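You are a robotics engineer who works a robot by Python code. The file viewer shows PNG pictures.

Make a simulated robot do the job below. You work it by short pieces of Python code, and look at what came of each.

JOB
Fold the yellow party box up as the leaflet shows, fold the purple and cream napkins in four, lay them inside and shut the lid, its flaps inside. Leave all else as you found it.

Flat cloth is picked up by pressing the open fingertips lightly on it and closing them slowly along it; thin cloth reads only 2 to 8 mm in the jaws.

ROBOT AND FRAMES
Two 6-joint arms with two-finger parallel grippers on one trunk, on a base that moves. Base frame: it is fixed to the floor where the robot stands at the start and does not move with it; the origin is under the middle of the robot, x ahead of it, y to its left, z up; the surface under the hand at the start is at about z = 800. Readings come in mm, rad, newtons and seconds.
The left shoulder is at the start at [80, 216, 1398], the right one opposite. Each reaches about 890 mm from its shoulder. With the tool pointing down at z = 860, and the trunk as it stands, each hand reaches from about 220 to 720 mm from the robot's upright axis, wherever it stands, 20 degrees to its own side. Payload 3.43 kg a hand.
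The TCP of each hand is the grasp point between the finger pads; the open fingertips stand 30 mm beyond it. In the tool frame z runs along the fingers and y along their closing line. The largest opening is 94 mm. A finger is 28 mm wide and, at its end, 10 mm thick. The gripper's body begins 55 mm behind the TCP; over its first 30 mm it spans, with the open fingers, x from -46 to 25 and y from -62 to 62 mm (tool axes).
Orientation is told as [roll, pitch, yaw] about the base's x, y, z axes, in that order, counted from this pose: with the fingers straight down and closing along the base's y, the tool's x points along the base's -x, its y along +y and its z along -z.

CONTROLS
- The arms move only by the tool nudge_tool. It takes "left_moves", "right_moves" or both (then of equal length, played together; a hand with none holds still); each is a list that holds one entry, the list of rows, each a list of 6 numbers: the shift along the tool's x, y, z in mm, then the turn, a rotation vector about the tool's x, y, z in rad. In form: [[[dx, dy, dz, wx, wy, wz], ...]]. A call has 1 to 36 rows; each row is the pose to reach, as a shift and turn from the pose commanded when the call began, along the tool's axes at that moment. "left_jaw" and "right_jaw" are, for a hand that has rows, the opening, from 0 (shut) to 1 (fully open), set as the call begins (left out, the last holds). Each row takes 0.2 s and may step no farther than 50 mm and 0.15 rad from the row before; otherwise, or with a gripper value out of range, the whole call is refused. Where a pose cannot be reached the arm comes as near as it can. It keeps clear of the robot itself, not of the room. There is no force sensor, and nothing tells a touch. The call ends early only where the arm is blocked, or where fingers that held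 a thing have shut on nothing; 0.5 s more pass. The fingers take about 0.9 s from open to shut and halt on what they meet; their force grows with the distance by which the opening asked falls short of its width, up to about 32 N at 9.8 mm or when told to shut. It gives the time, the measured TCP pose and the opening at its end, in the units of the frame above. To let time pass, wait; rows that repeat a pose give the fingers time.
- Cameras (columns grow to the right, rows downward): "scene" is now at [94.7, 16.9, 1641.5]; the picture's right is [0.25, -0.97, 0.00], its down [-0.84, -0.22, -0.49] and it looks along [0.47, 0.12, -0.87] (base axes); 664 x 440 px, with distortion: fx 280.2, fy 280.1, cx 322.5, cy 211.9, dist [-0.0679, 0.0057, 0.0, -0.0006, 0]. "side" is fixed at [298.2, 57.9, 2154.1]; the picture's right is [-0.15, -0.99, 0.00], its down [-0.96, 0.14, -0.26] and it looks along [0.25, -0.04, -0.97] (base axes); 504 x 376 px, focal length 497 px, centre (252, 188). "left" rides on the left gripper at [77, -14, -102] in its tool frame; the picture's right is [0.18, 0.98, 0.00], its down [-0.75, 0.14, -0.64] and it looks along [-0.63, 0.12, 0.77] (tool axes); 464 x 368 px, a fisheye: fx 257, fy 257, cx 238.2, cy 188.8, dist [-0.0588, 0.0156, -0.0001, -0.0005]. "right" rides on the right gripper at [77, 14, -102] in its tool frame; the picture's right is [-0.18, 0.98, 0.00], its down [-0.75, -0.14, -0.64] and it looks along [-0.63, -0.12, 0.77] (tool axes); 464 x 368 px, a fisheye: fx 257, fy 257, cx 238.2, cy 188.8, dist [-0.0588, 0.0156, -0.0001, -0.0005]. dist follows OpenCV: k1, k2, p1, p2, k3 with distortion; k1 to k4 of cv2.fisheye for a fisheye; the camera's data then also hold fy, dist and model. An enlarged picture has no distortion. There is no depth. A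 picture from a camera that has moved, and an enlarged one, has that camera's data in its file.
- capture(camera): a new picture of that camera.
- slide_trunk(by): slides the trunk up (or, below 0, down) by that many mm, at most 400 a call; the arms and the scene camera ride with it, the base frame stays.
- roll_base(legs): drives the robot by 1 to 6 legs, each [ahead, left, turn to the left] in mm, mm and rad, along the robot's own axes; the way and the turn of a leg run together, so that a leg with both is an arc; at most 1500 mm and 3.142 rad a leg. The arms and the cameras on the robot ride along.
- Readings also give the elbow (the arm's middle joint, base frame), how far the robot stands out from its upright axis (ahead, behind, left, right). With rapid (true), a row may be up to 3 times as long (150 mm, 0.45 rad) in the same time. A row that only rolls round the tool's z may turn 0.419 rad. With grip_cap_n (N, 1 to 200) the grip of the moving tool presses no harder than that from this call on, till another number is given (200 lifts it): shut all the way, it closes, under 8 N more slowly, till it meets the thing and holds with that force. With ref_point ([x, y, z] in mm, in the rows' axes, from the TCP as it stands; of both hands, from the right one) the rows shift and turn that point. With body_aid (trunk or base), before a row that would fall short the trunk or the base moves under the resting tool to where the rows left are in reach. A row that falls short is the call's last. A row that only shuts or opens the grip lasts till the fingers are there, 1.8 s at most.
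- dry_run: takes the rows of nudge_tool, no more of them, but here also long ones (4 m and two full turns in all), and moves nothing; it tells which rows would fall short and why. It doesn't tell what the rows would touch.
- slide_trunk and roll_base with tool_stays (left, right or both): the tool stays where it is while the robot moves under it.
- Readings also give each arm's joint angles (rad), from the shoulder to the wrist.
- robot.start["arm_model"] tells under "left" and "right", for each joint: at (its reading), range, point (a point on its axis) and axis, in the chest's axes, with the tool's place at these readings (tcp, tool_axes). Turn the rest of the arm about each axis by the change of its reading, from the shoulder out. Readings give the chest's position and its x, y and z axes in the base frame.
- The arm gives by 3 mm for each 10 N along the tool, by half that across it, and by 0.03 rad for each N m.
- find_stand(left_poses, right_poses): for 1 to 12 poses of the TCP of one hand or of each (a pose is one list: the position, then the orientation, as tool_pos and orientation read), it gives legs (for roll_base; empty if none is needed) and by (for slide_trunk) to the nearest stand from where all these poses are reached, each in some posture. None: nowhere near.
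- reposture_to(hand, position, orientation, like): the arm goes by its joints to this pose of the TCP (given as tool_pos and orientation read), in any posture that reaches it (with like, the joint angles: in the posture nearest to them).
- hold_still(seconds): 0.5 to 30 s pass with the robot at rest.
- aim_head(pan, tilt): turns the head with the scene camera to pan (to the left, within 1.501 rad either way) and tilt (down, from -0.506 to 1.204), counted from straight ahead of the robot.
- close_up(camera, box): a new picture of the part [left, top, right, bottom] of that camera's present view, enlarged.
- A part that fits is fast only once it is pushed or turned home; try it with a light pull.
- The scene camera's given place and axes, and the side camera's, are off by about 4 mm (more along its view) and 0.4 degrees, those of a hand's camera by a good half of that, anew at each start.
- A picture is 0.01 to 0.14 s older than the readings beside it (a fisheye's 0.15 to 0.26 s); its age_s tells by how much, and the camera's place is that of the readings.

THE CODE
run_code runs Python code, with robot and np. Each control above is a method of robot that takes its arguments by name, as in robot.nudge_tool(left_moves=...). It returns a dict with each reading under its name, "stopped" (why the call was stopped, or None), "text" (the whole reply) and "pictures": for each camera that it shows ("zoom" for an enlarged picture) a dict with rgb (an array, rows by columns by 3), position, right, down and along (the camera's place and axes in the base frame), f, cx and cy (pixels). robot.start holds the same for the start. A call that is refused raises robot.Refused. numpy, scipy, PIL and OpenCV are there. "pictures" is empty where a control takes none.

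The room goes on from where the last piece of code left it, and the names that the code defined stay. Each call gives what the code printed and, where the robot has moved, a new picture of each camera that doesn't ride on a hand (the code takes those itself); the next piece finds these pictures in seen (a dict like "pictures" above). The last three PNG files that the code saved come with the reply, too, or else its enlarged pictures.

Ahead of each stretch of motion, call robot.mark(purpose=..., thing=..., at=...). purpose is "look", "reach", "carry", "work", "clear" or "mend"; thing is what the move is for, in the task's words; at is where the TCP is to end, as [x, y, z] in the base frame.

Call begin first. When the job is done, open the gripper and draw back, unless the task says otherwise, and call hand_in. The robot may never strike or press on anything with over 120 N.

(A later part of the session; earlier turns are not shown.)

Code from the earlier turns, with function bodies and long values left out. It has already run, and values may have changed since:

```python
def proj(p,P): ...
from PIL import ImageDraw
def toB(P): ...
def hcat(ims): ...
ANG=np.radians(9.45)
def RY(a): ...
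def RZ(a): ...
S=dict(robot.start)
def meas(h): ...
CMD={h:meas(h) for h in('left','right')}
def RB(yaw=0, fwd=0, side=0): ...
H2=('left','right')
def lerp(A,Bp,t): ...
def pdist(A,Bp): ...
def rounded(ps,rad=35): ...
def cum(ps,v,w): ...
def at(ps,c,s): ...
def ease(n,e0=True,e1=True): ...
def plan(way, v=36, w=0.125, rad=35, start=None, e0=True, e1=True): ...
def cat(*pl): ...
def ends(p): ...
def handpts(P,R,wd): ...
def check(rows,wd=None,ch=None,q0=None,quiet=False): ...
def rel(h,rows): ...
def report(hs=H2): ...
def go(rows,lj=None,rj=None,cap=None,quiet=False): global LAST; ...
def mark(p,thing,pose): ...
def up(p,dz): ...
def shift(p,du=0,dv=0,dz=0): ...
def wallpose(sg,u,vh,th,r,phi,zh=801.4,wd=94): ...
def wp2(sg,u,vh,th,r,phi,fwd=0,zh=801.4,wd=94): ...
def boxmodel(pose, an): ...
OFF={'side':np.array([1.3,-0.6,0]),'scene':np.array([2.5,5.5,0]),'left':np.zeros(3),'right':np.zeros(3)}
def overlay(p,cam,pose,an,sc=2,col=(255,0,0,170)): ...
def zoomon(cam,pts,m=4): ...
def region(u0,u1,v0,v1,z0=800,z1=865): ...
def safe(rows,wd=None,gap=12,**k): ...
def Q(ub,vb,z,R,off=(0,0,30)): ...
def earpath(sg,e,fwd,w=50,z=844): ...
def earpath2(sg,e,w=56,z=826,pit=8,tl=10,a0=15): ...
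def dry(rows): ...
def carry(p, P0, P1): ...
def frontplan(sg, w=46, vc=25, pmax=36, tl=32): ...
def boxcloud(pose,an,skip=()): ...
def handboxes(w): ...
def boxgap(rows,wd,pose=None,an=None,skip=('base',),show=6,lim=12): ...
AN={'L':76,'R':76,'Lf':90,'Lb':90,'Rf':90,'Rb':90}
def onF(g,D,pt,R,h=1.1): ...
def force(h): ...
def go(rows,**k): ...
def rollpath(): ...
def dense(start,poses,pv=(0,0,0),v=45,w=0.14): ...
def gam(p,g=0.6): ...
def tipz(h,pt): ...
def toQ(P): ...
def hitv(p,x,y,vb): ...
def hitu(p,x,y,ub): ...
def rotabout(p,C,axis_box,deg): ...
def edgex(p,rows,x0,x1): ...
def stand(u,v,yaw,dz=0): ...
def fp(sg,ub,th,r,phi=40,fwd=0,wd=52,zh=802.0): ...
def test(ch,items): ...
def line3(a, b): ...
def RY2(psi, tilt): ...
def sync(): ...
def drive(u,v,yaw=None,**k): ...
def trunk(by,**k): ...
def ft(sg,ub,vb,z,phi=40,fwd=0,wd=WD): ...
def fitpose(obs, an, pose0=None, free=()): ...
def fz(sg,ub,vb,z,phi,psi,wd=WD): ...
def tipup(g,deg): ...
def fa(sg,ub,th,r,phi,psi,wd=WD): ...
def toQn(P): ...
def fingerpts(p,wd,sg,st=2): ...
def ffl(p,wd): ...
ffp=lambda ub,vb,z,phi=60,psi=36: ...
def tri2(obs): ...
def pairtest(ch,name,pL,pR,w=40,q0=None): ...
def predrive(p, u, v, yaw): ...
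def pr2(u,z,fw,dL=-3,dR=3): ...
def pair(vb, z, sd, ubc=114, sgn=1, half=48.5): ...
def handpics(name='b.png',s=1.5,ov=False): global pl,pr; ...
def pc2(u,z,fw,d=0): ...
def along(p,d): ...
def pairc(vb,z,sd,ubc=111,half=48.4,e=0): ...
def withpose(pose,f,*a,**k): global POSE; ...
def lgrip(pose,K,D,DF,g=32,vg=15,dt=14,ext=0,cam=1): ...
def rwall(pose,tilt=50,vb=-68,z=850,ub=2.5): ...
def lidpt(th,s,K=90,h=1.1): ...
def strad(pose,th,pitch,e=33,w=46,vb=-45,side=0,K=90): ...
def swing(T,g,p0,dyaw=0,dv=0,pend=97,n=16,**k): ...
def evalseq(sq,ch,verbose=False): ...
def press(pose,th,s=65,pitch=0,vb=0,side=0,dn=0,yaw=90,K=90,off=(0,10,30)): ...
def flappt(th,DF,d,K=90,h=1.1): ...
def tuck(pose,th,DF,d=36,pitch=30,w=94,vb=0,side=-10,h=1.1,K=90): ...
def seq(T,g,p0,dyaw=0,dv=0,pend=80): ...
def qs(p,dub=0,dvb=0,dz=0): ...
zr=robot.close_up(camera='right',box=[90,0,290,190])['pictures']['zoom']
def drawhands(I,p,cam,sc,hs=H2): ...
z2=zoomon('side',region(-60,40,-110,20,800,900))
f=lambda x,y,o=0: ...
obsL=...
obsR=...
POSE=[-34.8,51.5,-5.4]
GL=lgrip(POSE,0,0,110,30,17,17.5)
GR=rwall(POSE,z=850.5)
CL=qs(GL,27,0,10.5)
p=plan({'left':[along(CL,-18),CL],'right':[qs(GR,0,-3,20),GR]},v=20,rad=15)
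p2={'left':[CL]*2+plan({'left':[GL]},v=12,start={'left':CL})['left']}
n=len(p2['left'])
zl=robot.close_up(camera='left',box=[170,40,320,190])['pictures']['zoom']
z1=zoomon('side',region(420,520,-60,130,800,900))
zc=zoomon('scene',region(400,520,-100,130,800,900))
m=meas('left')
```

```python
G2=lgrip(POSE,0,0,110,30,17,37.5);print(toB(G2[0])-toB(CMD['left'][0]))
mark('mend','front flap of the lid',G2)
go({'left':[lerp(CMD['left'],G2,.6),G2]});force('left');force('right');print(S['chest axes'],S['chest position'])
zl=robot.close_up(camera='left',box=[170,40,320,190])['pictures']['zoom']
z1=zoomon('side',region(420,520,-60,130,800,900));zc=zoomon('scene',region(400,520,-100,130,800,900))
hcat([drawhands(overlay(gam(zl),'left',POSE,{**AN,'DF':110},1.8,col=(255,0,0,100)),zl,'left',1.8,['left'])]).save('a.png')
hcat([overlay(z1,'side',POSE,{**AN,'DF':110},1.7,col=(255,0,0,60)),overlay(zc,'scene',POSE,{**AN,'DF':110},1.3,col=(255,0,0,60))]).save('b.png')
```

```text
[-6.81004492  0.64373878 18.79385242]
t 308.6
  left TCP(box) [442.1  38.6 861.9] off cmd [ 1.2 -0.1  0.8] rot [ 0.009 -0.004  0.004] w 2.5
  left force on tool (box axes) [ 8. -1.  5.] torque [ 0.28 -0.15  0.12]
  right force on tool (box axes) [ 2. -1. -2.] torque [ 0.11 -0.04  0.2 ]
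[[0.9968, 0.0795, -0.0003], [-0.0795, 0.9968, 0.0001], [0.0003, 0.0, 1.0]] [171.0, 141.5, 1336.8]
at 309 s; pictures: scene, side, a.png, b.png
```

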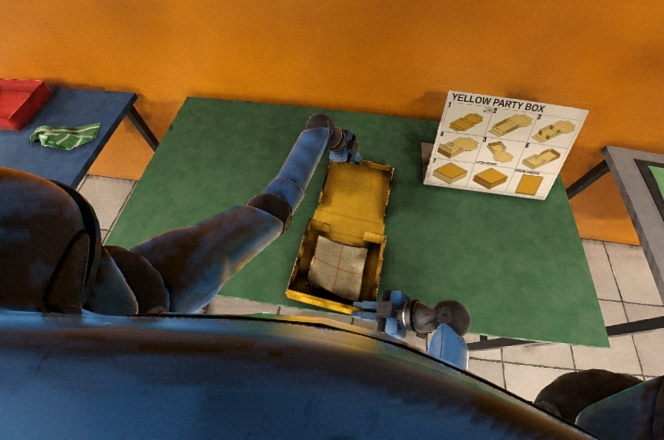

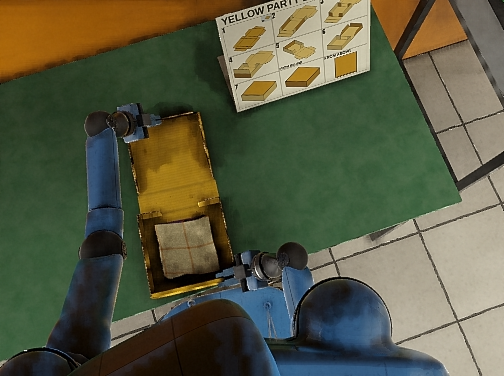

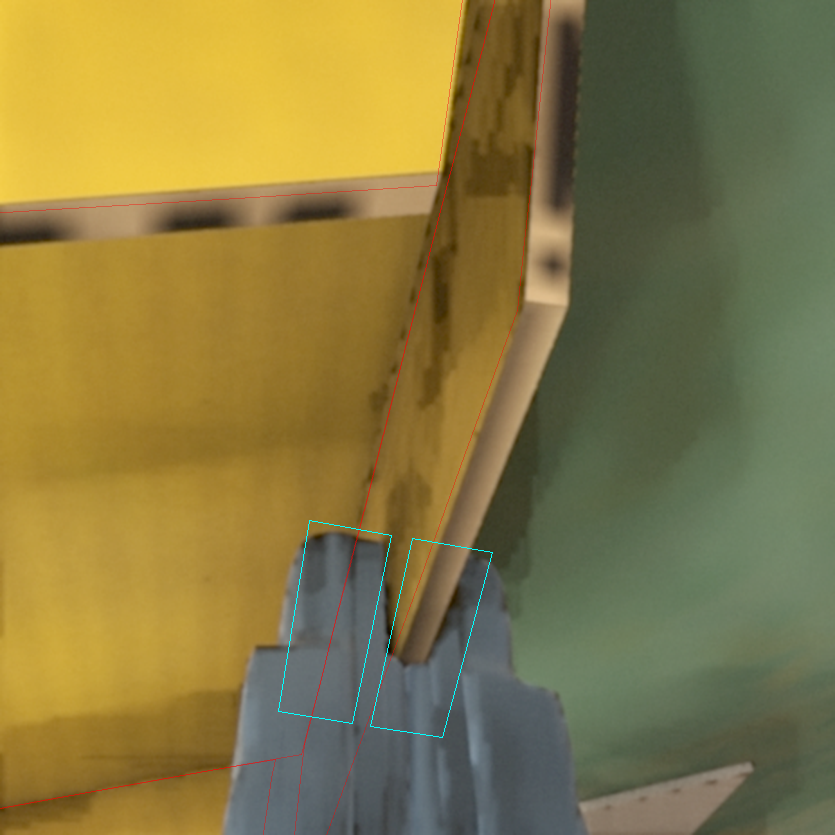

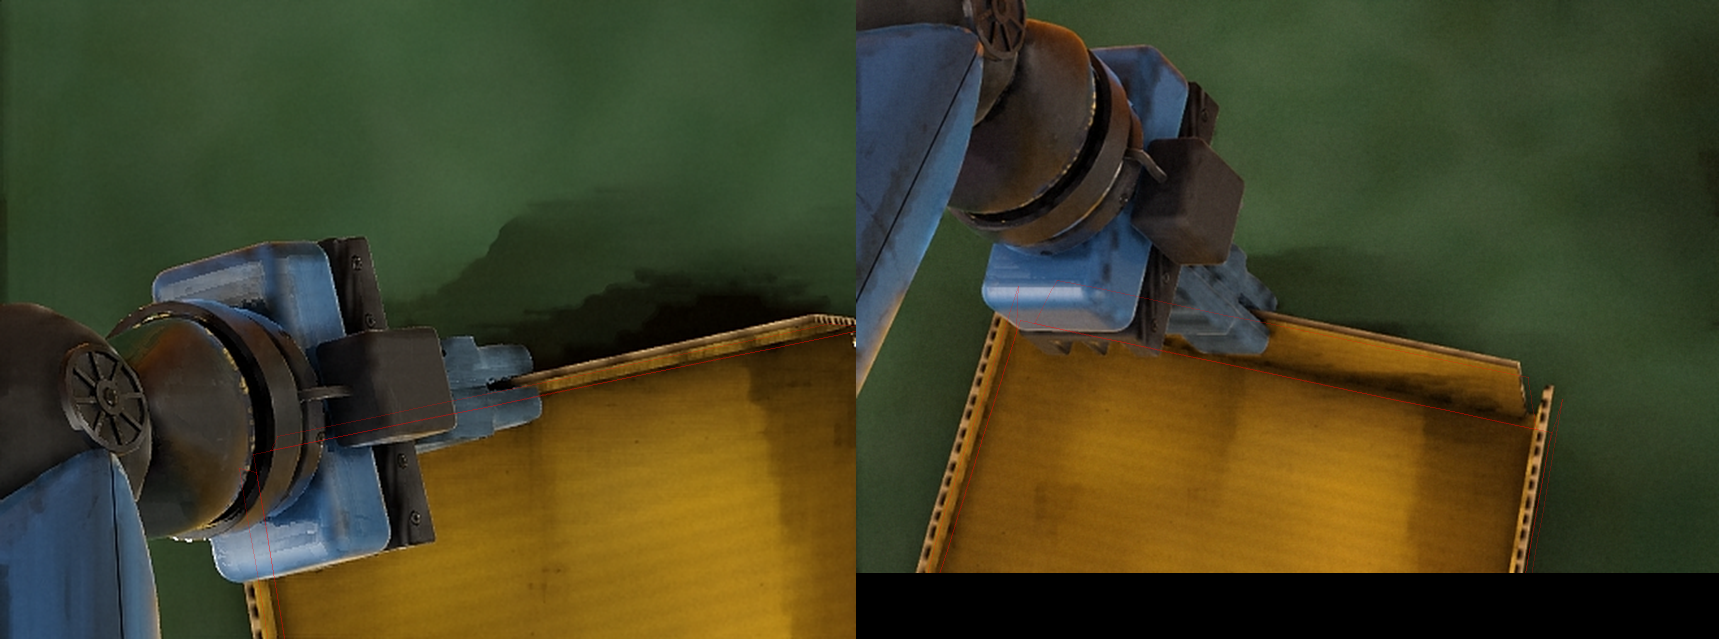

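```python
P0=list(POSE);TT=225
PATH=np.array([(0,0,0),(15,7,.04),(30,12,.14),(45,17,.3),(60,21,.52),(75,24,.76),(89,27,.94),(90,38,1),(90,58,1),(90,70,1)],float);EE=PATH[:,0]+PATH[:,1]
def sw(e,ext=None,dt=37.5):
    K,D,f=[np.interp(e,EE,PATH[:,i]) for i in range(3)];pose=[P0[0]+TT*f,P0[1],P0[2]];pit=20+62*(min(e,148)/148)**1.1
    ex=np.interp(e,[80,116],[0,1.5]) if ext is None else ext
    return lgrip(pose,K,D,90+pit-e,30,17,dt,ex),rwall(pose,z=850.5),pose,dict(K=K,D=D,DF=90+pit-e)
es=116*np.array(ease(26,True,True)[0])
p={'left':[sw(e)[0] for e in es],'right':[sw(e)[1] for e in es]}
print(es.round(0))
q=safe(p,{'left':3,'right':9});ok=dry(p)
es2=np.linspace(120,158,10);q2=check({'left':[sw(e)[0] for e in es2],'right':[sw(e)[1] for e in es2]},{'left':3,'right':9},q0=q)
print(max(pdist(a,b)[0] for a,b in zip(p['left'],p['left'][1:])))
if ok:
    mark('work','lid of the yellow party box',p['left'][-1])
    go(p);force('left');force('right')
    POSE=sw(116)[2];AN.update(sw(116)[3]);print(POSE,AN)
    handpics('c.png',1.6,True)
    z1=zoomon('side',region(170,440,-130,170,800,1050));zc=zoomon('scene',region(170,440,-130,170,800,1050))
    hcat([overlay(z1,'side',POSE,AN,1.7,col=(255,0,0,90)),overlay(zc,'scene',POSE,AN,1.3,col=(255,0,0,90))]).save('b.png')
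```

```text
[  2.   7.  12.  17.  22.  26.  31.  36.  41.  46.  50.  55.  60.  65.
  70.  74.  79.  84.  89.  94.  98. 103. 108. 112. 115. 116.]
rows 26 hand gap 165@25 arm gap 219@12 {'left': ('err 0.0 margin 0.20 dq 0.11 zmin 837', [-0.11, -0.09, 0.0, 2.37, 0.48, -1.12, -1.75]), 'right': ('err 0.0 margin 0.33 dq 0.04 zmin 840', [-0.05, 0.01, 0.0, 1.76, 0.87, -1.65, -1.38])}
dry: every row is in reach
rows 10 hand gap 102@9 arm gap 203@6 {'left': ('err 0.0 margin 0.19 dq 0.15 zmin 897', [-0.17, -0.55, 0.0, 2.14, 1.19, -0.39, -2.71]), 'right': ('err 0.0 margin 0.36 dq 0.02 zmin 840', [-0.05, 0.05, 0.0, 1.71, 0.87, -1.65, -1.38])}
20.739375992963804
t 314.1
  left TCP(box) [ 248.5   76.1 1081. ] off cmd [-0.8 -0.7 -0.2] rot [-0.    -0.004  0.01 ] w 2.1
  right TCP(box) [171.3 -38.3 870.3] off cmd [0.6 1.  0.5] rot [ 0.004 -0.004  0.008] w 12.9
  left force on tool (box axes) [-5. -6. -1.] torque [-0.02 -0.13  0.32]
  right force on tool (box axes) [4. 6. 4.] torque [ 0.11 -0.15  0.27]
[np.float64(176.7), 51.5, -5.4] {'L': 88, 'R': 90, 'Lf': 90, 'Lb': 90, 'Rf': 90, 'Rb': 90, 'F': 88.8, 'F2': 90, 'F3': 90, 'DR': 94, 'DF': 41.42502742590858, 'DL': 94.5, 'K': np.float64(89.0), 'D': np.float64(27.0)}
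at 314 s; pictures: scene, side, c.png, b.png
```

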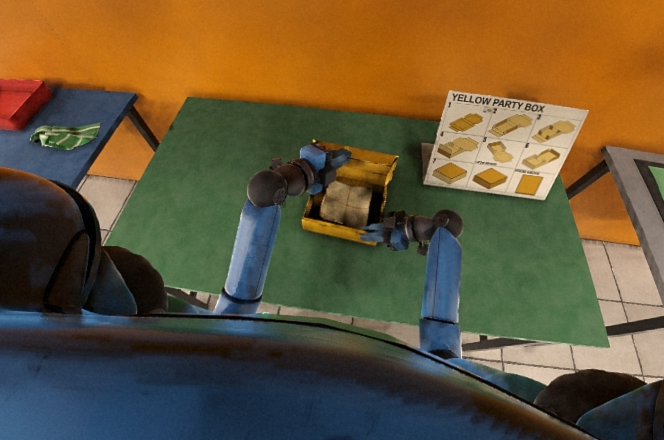

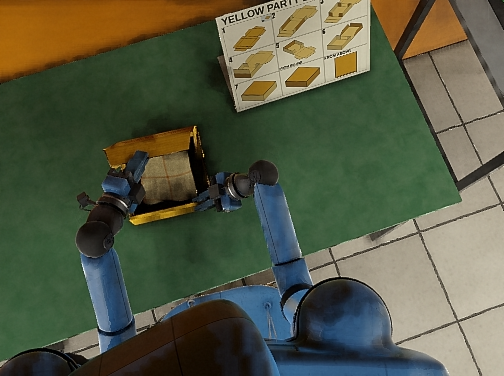

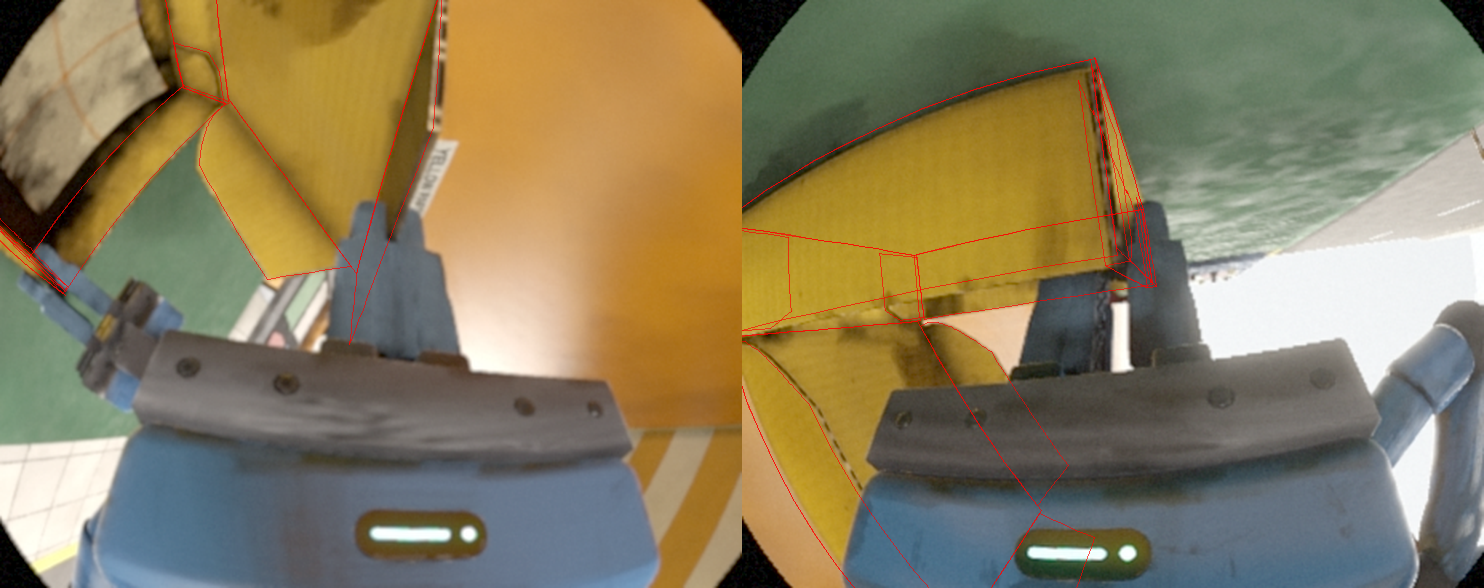

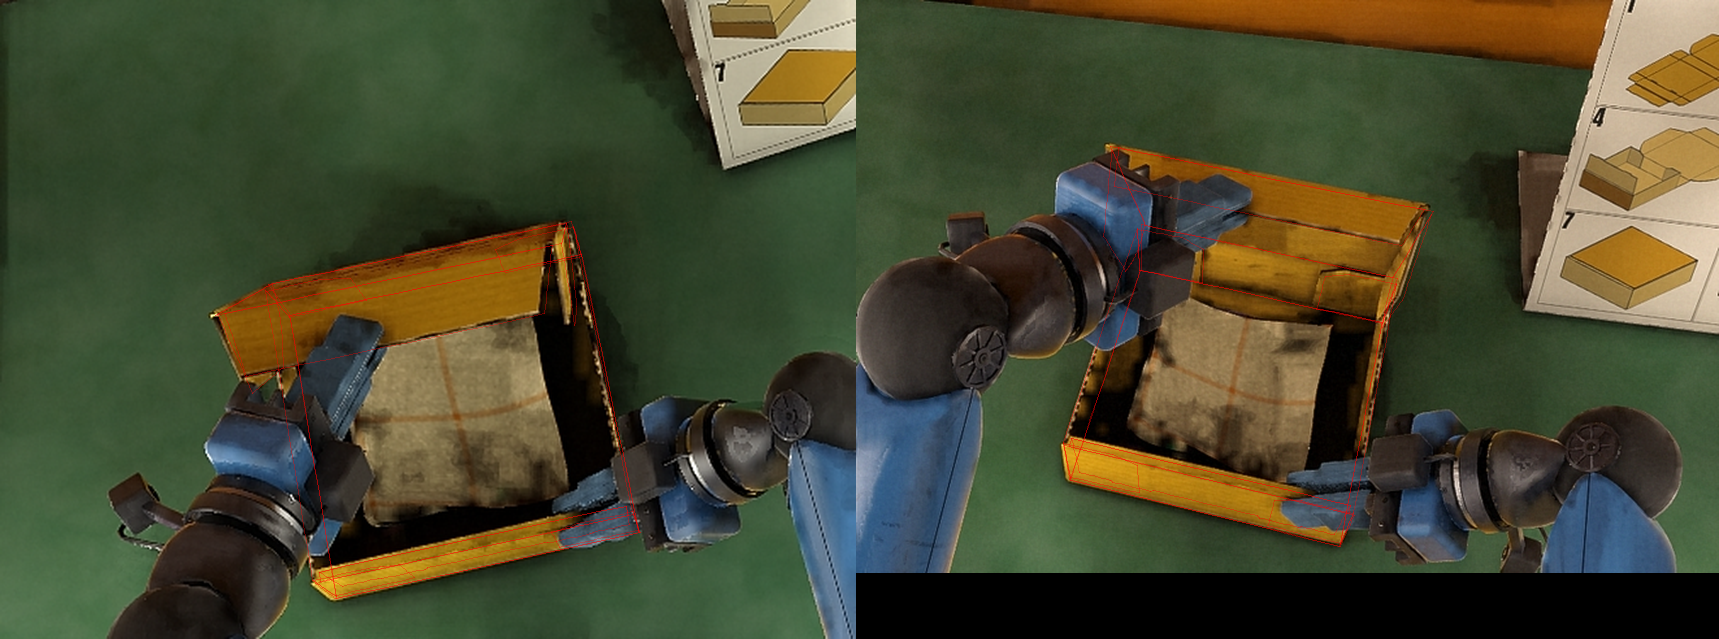

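```python
def qreg(u0,u1,v0,v1,z0,z1):return [Q(u,v,z,RB(),(0,0,0))[0] for u in(u0,u1) for v in(v0,v1) for z in(z0,z1)]
zl=zoomon('left',qreg(150,230,-120,-60,820,900));zr=zoomon('right',qreg(150,230,60,120,840,900))
hcat([overlay(gam(zl),'left',POSE,AN,1.7,col=(255,0,0,0)),overlay(gam(zr),'right',POSE,AN,1.7,col=(255,0,0,0))]).save('a.png')
z1=zoomon('side',qreg(90,235,-125,-60,800,1000));zc=zoomon('scene',qreg(90,235,-125,-60,800,1000))
hcat([overlay(gam(z1),'side',POSE,AN,1.7,col=(255,0,0,0)),overlay(gam(zc),'scene',POSE,AN,1.3,col=(255,0,0,0))]).save('b.png')
hcat([overlay(gam(zl),'left',POSE,AN,1.7,col=(255,0,0,150)),overlay(gam(zr),'right',POSE,AN,1.7,col=(255,0,0,150))]).save('c.png')
```

```text
at 314 s; pictures: a.png, b.png, c.png
```

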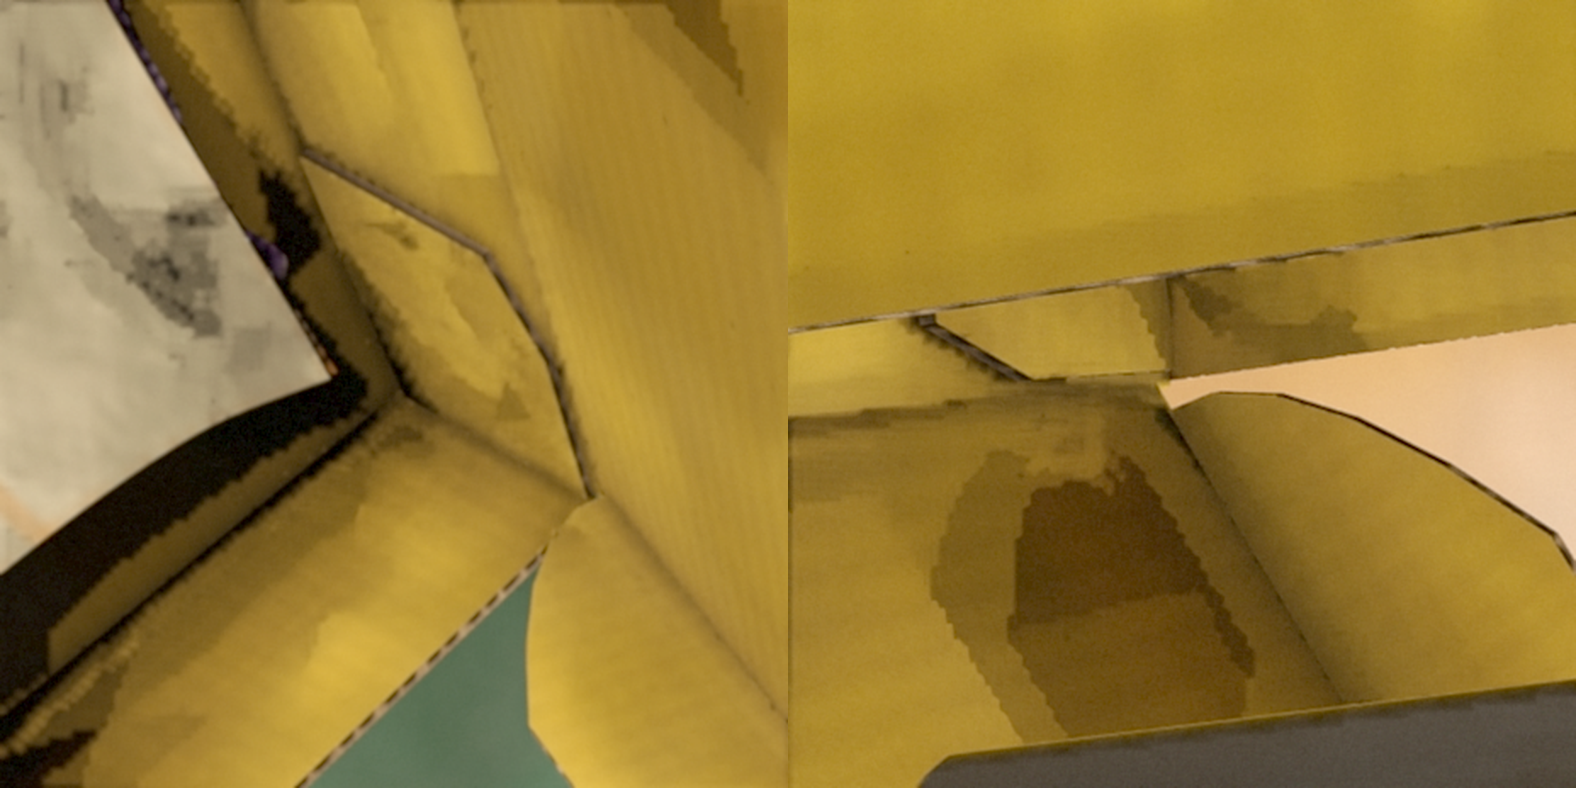

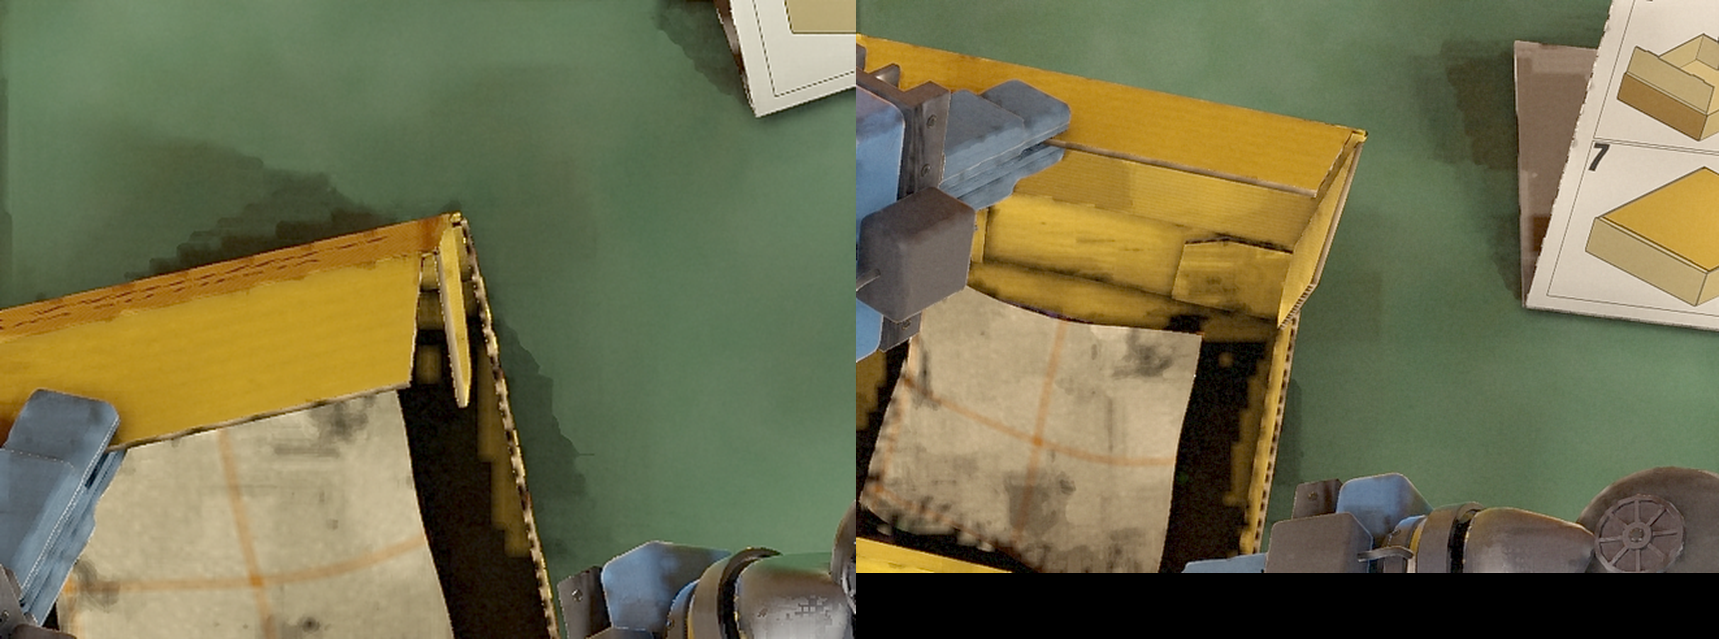

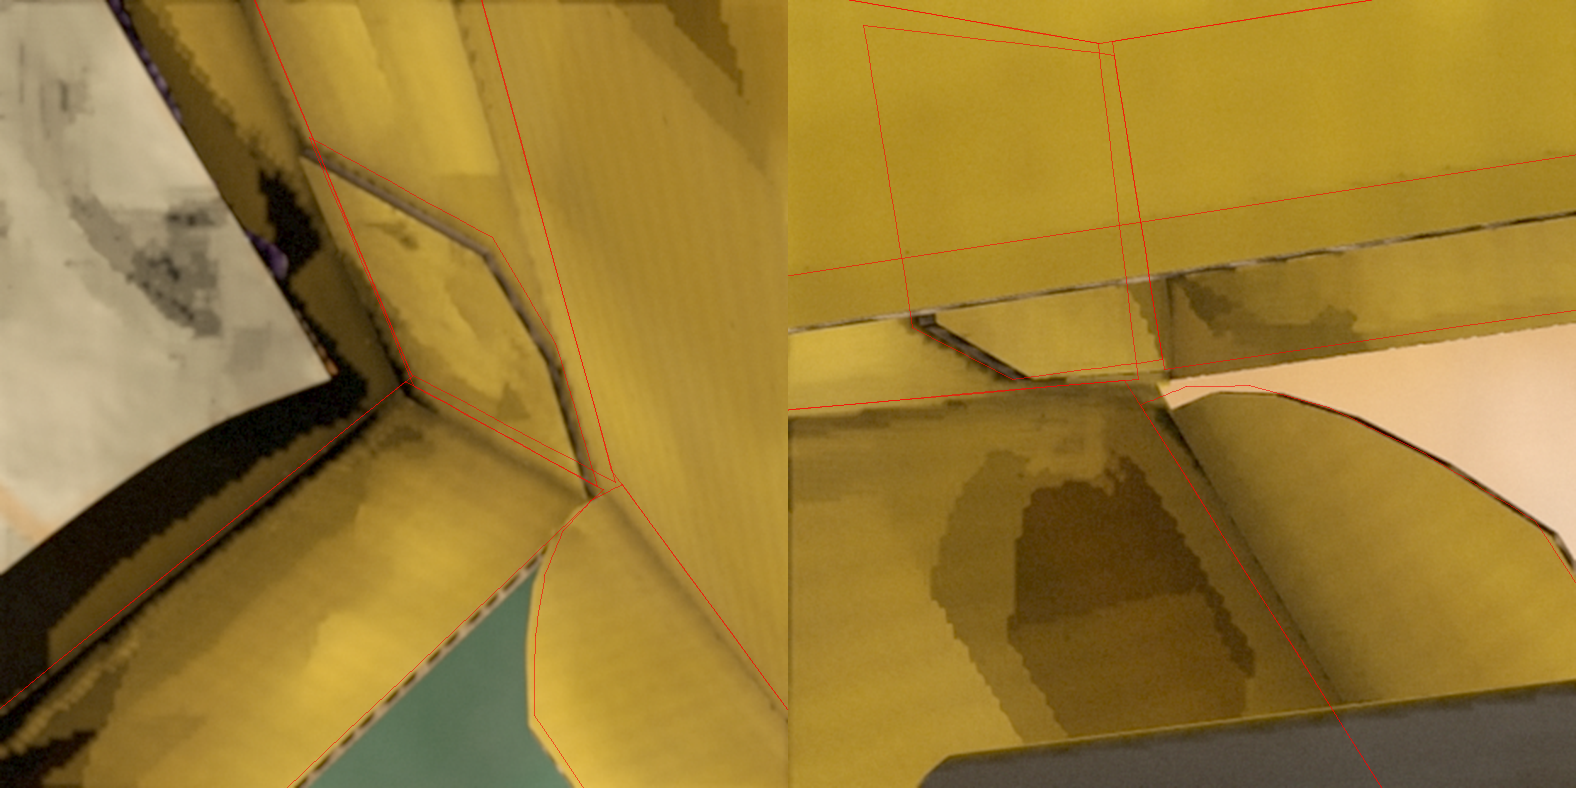

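```python
es=116+32*np.array(ease(9,True,True)[0])
p={'left':[sw(e)[0] for e in es],'right':[sw(e)[1] for e in es]}
q=safe(p,{'left':3,'right':9});ok=dry(p)
if ok:
    mark('work','lid of the yellow party box',p['left'][-1])
    go(p);force('left');force('right')
    POSE=[float(x) for x in sw(148)[2]];AN.update(sw(148)[3]);print(POSE,AN)
    handpics('c.png',1.6,True)
    z1=zoomon('side',region(150,440,-130,170,800,1000));zc=zoomon('scene',region(150,440,-130,170,800,1000))
    hcat([overlay(z1,'side',POSE,AN,1.7,col=(255,0,0,70)),overlay(zc,'scene',POSE,AN,1.3,col=(255,0,0,70))]).save('b.png')
    zl=zoomon('left',qreg(100,230,-120,-60,820,900));zr=zoomon('right',qreg(100,230,60,120,840,900))
    hcat([overlay(gam(zl),'left',POSE,AN,1.7,col=(255,0,0,0)),overlay(gam(zr),'right',POSE,AN,1.7,col=(255,0,0,0))]).save('a.png')
```

```text
rows 9 hand gap 113@8 arm gap 203@7 {'left': ('err 0.0 margin 0.20 dq 0.13 zmin 930', [-0.15, -0.5, 0.0, 2.22, 0.97, -0.47, -2.46]), 'right': ('err 0.0 margin 0.36 dq 0.02 zmin 840', [-0.05, 0.05, 0.0, 1.71, 0.87, -1.65, -1.39])}
dry: every row is in reach
t 316.2
  left TCP(box) [170.1  85.1 985.7] off cmd [-0.3 -0.5 -1.2] rot [-0.003 -0.003  0.004] w 2.1
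  right TCP(box) [184.9 -37.5 870.1] off cmd [0.7 1.8 0.3] rot [ 0.008 -0.003  0.006] w 12.9
  left force on tool (box axes) [-2. -3. -8.] torque [-0.11 -0.1   0.13]
  right force on tool (box axes) [4. 9. 5.] torque [ 0.25 -0.11  0.19]
[190.2, 51.5, -5.4] {'L': 88, 'R': 90, 'Lf': 90, 'Lb': 90, 'Rf': 90, 'Rb': 90, 'F': 88.8, 'F2': 90, 'F3': 90, 'DR': 94, 'DF': 24.0, 'DL': 94.5, 'K': np.float64(90.0), 'D': np.float64(58.0)}
at 316 s; pictures: scene, side, c.png, b.png, a.png
```

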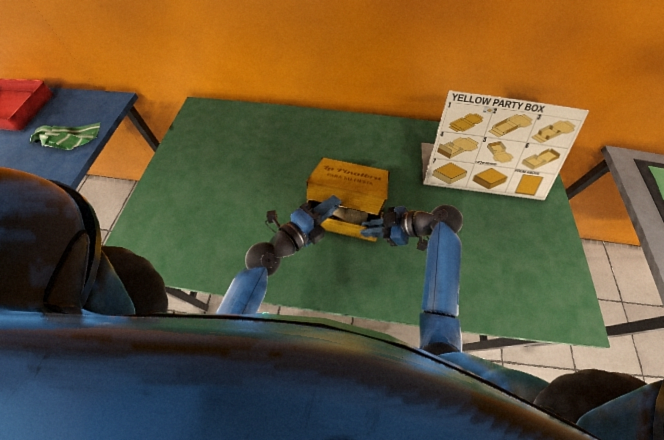

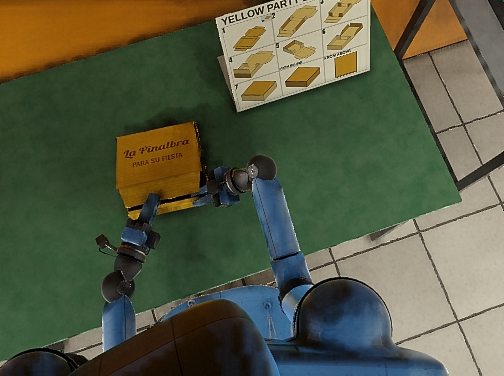

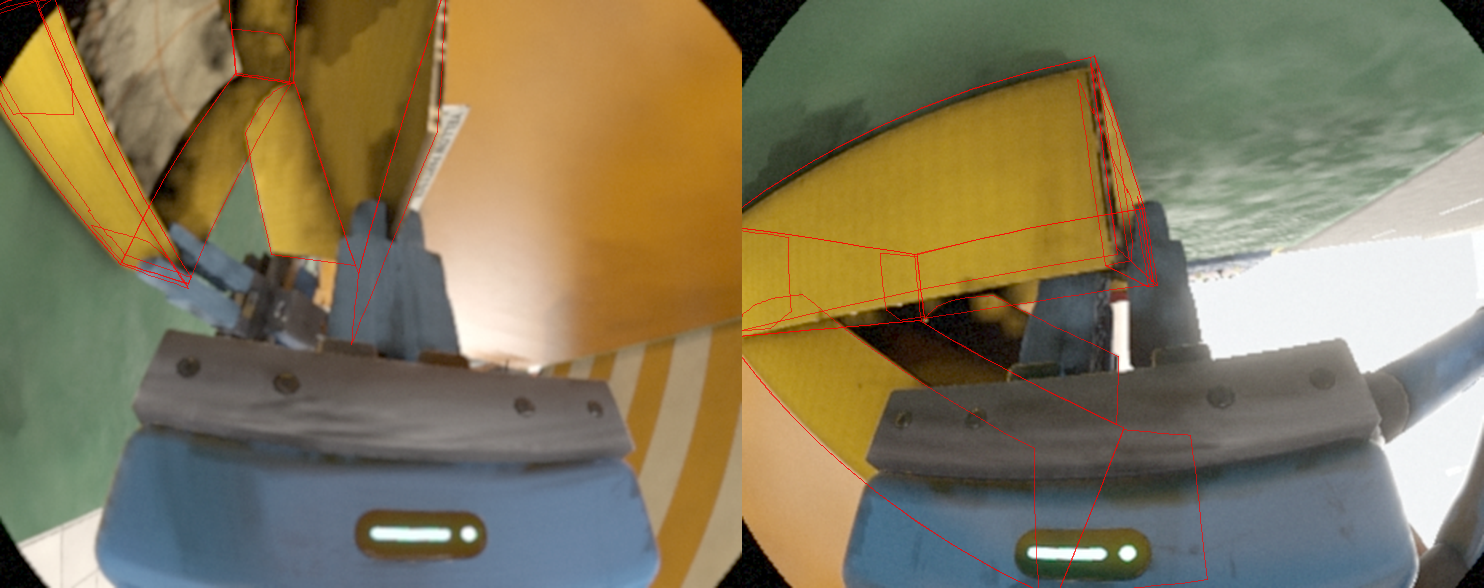

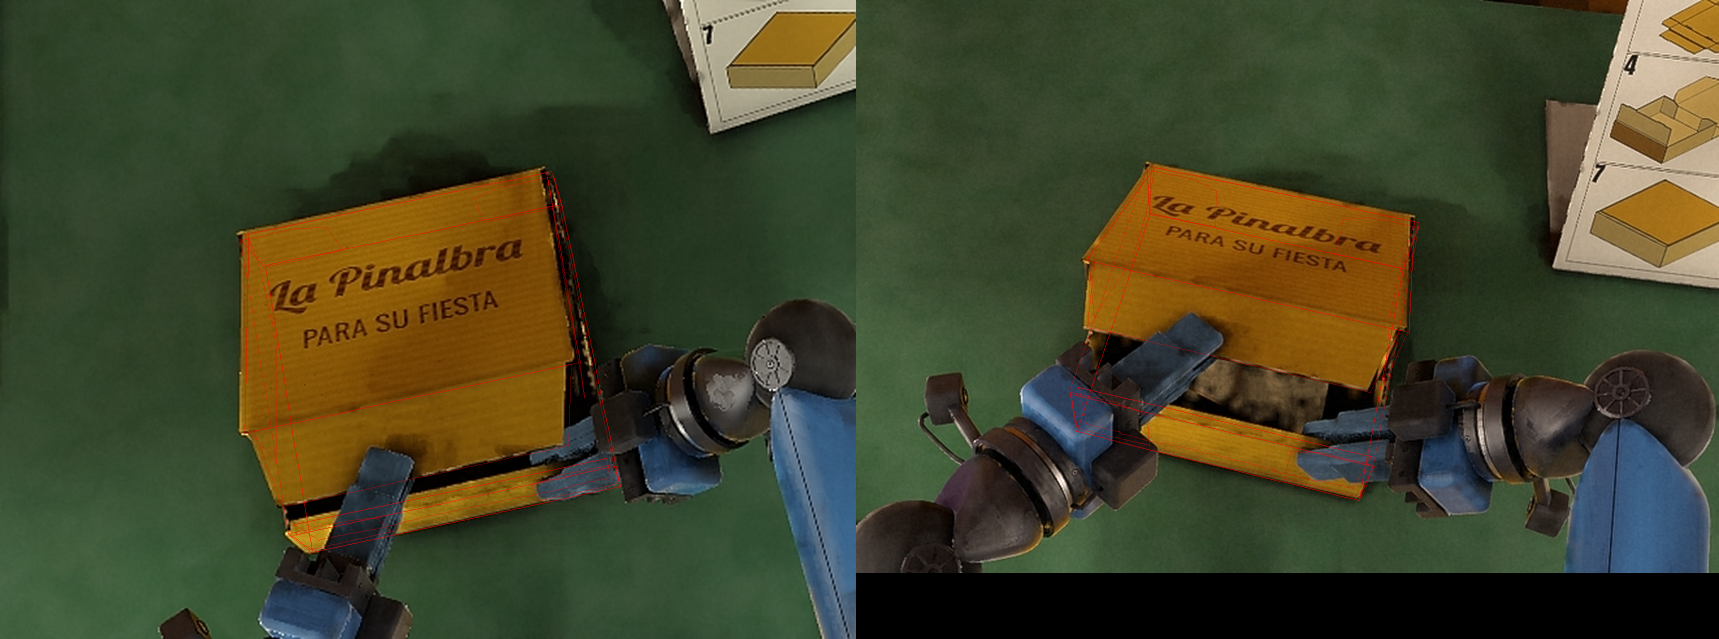

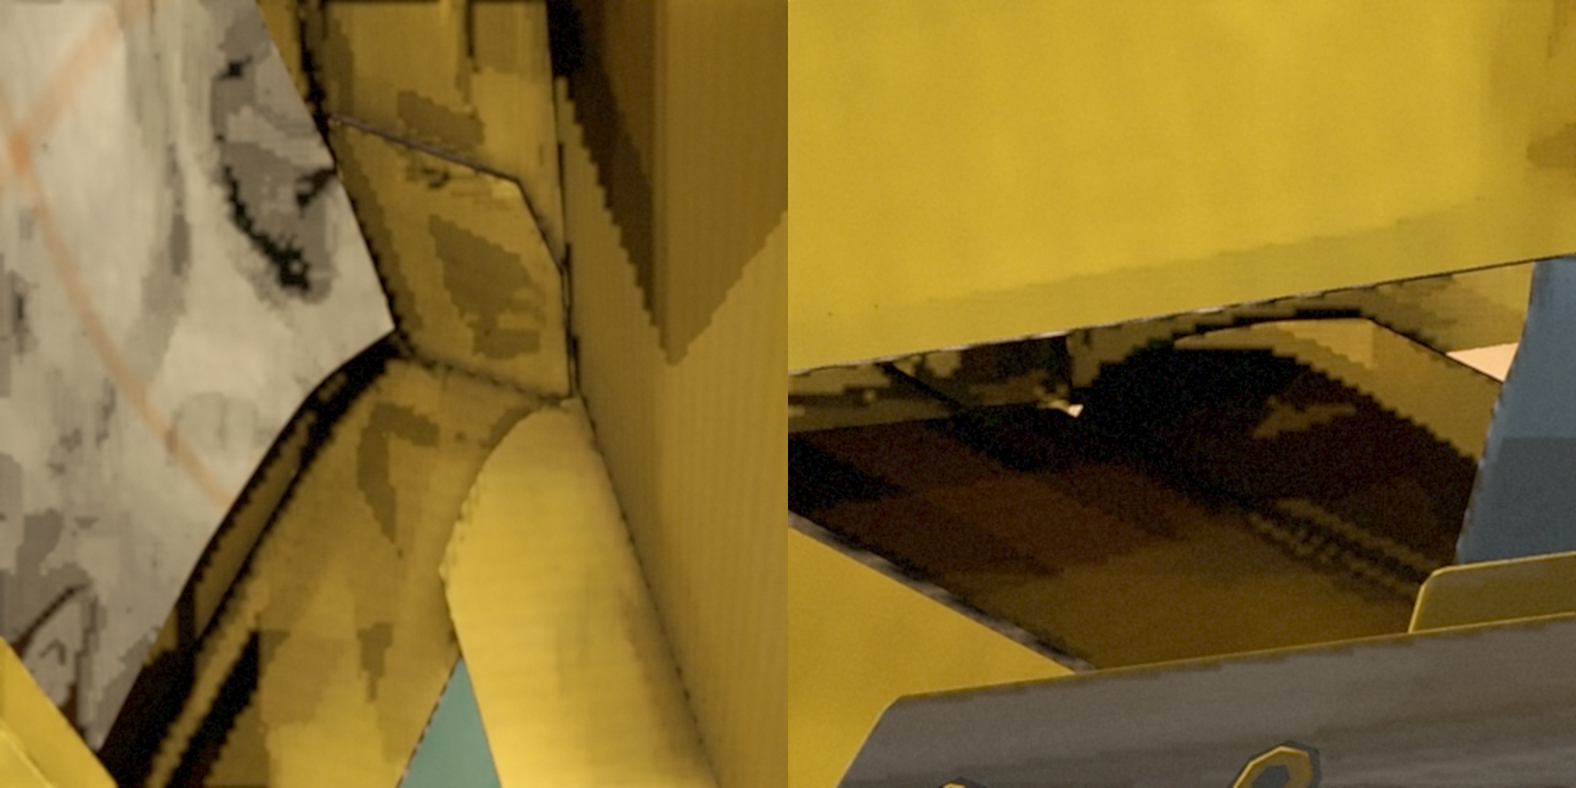

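```python
R0_=CMD['right'];L0=CMD['left']
p1={'right':[R0_,R0_]+plan({'right':[qs(along(R0_,-68),0,0,0)]},v=30,e1=False)['right']};p1['left']=[L0]*len(p1['right'])
PR=press(POSE,22,60,0)
way=[Q(45,-150,945,RB(90,0,38)),Q(125,-105,965,RB(90,0,18)),up(qs(PR,0,-15,0),40),up(PR,12)]
pr_=plan({'right':way},start=ends(p1),v=42,e0=False,rad=40)['right'];n=len(pr_)
es=148+10*np.array(ease(n-3,True,True)[0]);pl_=[L0]+[sw(e,1.0)[0] for e in es];pl_+=[pl_[-1]]*2
p2={'left':pl_,'right':pr_}
q=safe(cat(p1,p2),{'left':3,'right':26});boxgap({'right':p1['right']},{'right':26},skip=('base','F','F2','F3','Rf'),lim=15);boxgap({'right':pr_},{'right':26},lim=20);boxgap({'right':pr_},{'right':0},an={**AN,'D':68,'DF':14},lim=20)
boxgap({'left':pl_[-1:]},{'left':3},an={**AN,'D':68,'DF':14},skip=('base','DF'),lim=40)
ok=dry(cat(p1,p2))
```

```text
rows 15 hand gap 113@0 arm gap 121@14 {'right': ('err 10.1 margin 0.00 dq 0.20 zmin 840', [-0.45, 0.83, 0.0, 0.91, 0.0, -1.74, -1.11]), 'left': ('err 0.0 margin 0.29 dq 0.05 zmin 897', [-0.17, -0.54, 0.0, 2.14, 1.19, -0.39, -2.71])}
Traceback (most recent call last):
  File "code183", line 9, in <module>
    q=safe(cat(p1,p2),{'left':3,'right':26});boxgap({'right':p1['right']},{'right':26},skip=('base','F','F2','F3','Rf'),lim=15);boxgap({'right':pr_},{'right':26},lim=20);boxgap({'right':pr_},{'right':0},an={**AN,'D':68,'DF':14},lim=20)
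  File "code24", line 10, in safe
    assert all(float(x)<1.5 for x in re.findall(r'err ([\d.]+)',s)),'reach'
           ~~~^^^^^^^^^^^^^^^^^^^^^^^^^^^^^^^^^^^^^^^^^^^^^^^^^^^^^
AssertionError: reach
at 316 s; pictures: none, as the robot has not moved
```

```python
PR=press(POSE,22,60,4)
way=[Q(50,-150,925,RB(90,10,40)),Q(135,-125,945,RB(90,14,20)),Q(160,-45,940,RB(90,10,5)),up(PR,12)]
pr_=plan({'right':way},start=ends(p1),v=42,e0=False,rad=40)['right'];n=len(pr_)
es=148+10*np.array(ease(n-3,True,True)[0]);pl_=[L0]+[sw(e,1.0)[0] for e in es];pl_+=[pl_[-1]]*2
p2={'left':pl_,'right':pr_}
q=safe(cat(p1,p2),{'left':3,'right':26});boxgap({'right':p1['right']},{'right':26},skip=('base','F','F2','F3','Rf'),lim=15);boxgap({'right':pr_},{'right':26},lim=20);boxgap({'right':pr_},{'right':0},an={**AN,'D':68,'DF':14},lim=20)
boxgap({'left':pl_[-1:]},{'left':3},an={**AN,'D':68,'DF':14},skip=('base','DF'),lim=40)
ok=dry(cat(p1,p2))
```

```text
rows 15 hand gap 109@12 arm gap 111@14 {'right': ('err 0.0 margin 0.16 dq 0.20 zmin 840', [-0.46, 0.77, 0.0, 1.02, -0.03, -1.73, -1.11]), 'left': ('err 0.0 margin 0.29 dq 0.05 zmin 897', [-0.17, -0.54, 0.0, 2.14, 1.19, -0.39, -2.71])}
 boxgap right ['0:4 finger/R', '1:4 finger/R', '2:4 tip/R', '3:5 tip/R']
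 boxgap right ['3:11 tip/DR', '4:4 tip/D', '5:8 tip/D', '6:11 tip/D', '7:4 tip/D', '8:0 tip/D', '9:0 tip/D']
 boxgap right ['0:19 tip/DR', '8:17 tip/D', '9:12 tip/D']
 boxgap left ['0:31 tip/D']
dry: every row is in reach
at 316 s; pictures: scene, side
```

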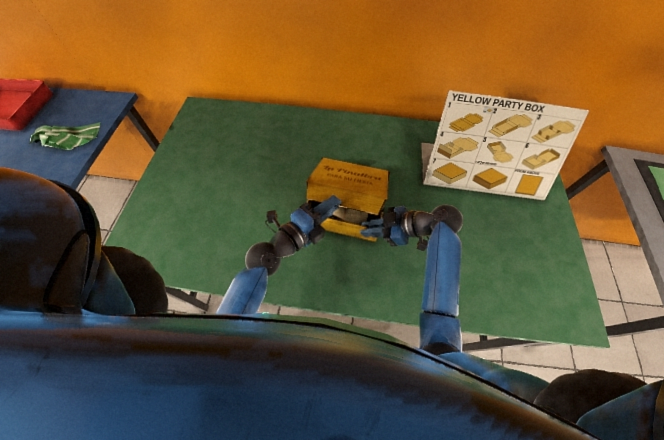

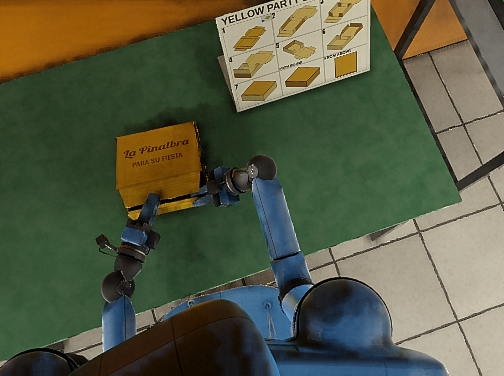

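```python
es=148+10*np.array(ease(5,True,True)[0]);pl_=[sw(e,1.0)[0] for e in es];pl_+=[pl_[-1]]*(n-5);p2={'left':pl_,'right':pr_}
mark('clear','front wall of the yellow party box',p1['right'][-1])
if go(p1,rj=26):
    mark('reach','lid of the yellow party box',PR)
    go(p2,rj=0);force('left');force('right')
    AN.update(sw(158)[3])
    handpics('c.png',1.6,True)
    z1=zoomon('side',region(150,440,-130,170,800,1000));zc=zoomon('scene',region(150,440,-130,170,800,1000))
    hcat([overlay(z1,'side',POSE,AN,1.7,col=(255,0,0,70)),overlay(zc,'scene',POSE,AN,1.3,col=(255,0,0,70))]).save('b.png')
```

```text
t 318.1
  right TCP(box) [179.4 -90.5 914.1] off cmd [0.2 0.6 0.6] rot [ 0.008 -0.004  0.002] w 25.8
  left TCP(box) [170.4  85.3 986.4] off cmd [ 0.  -0.2 -0.5] rot [-0.001 -0.002 -0.001] w 2.1
t 321.2
  left TCP(box) [153.9  86.6 953. ] off cmd [-0.1 -0.4 -0.5] rot [-0.001 -0.002 -0.003] w 2.1
  right TCP(box) [362.4  36.7 932.7] off cmd [-0.7  1.6  1.7] rot [ 0.002 -0.002  0.008] w 0.0
  left force on tool (box axes) [-1. -3. -3.] torque [-0.05 -0.06 -0.11]
  right force on tool (box axes) [-5. 10.  5.] torque [ 0.07 -0.07  0.25]
at 321 s; pictures: scene, side, c.png, b.png
```

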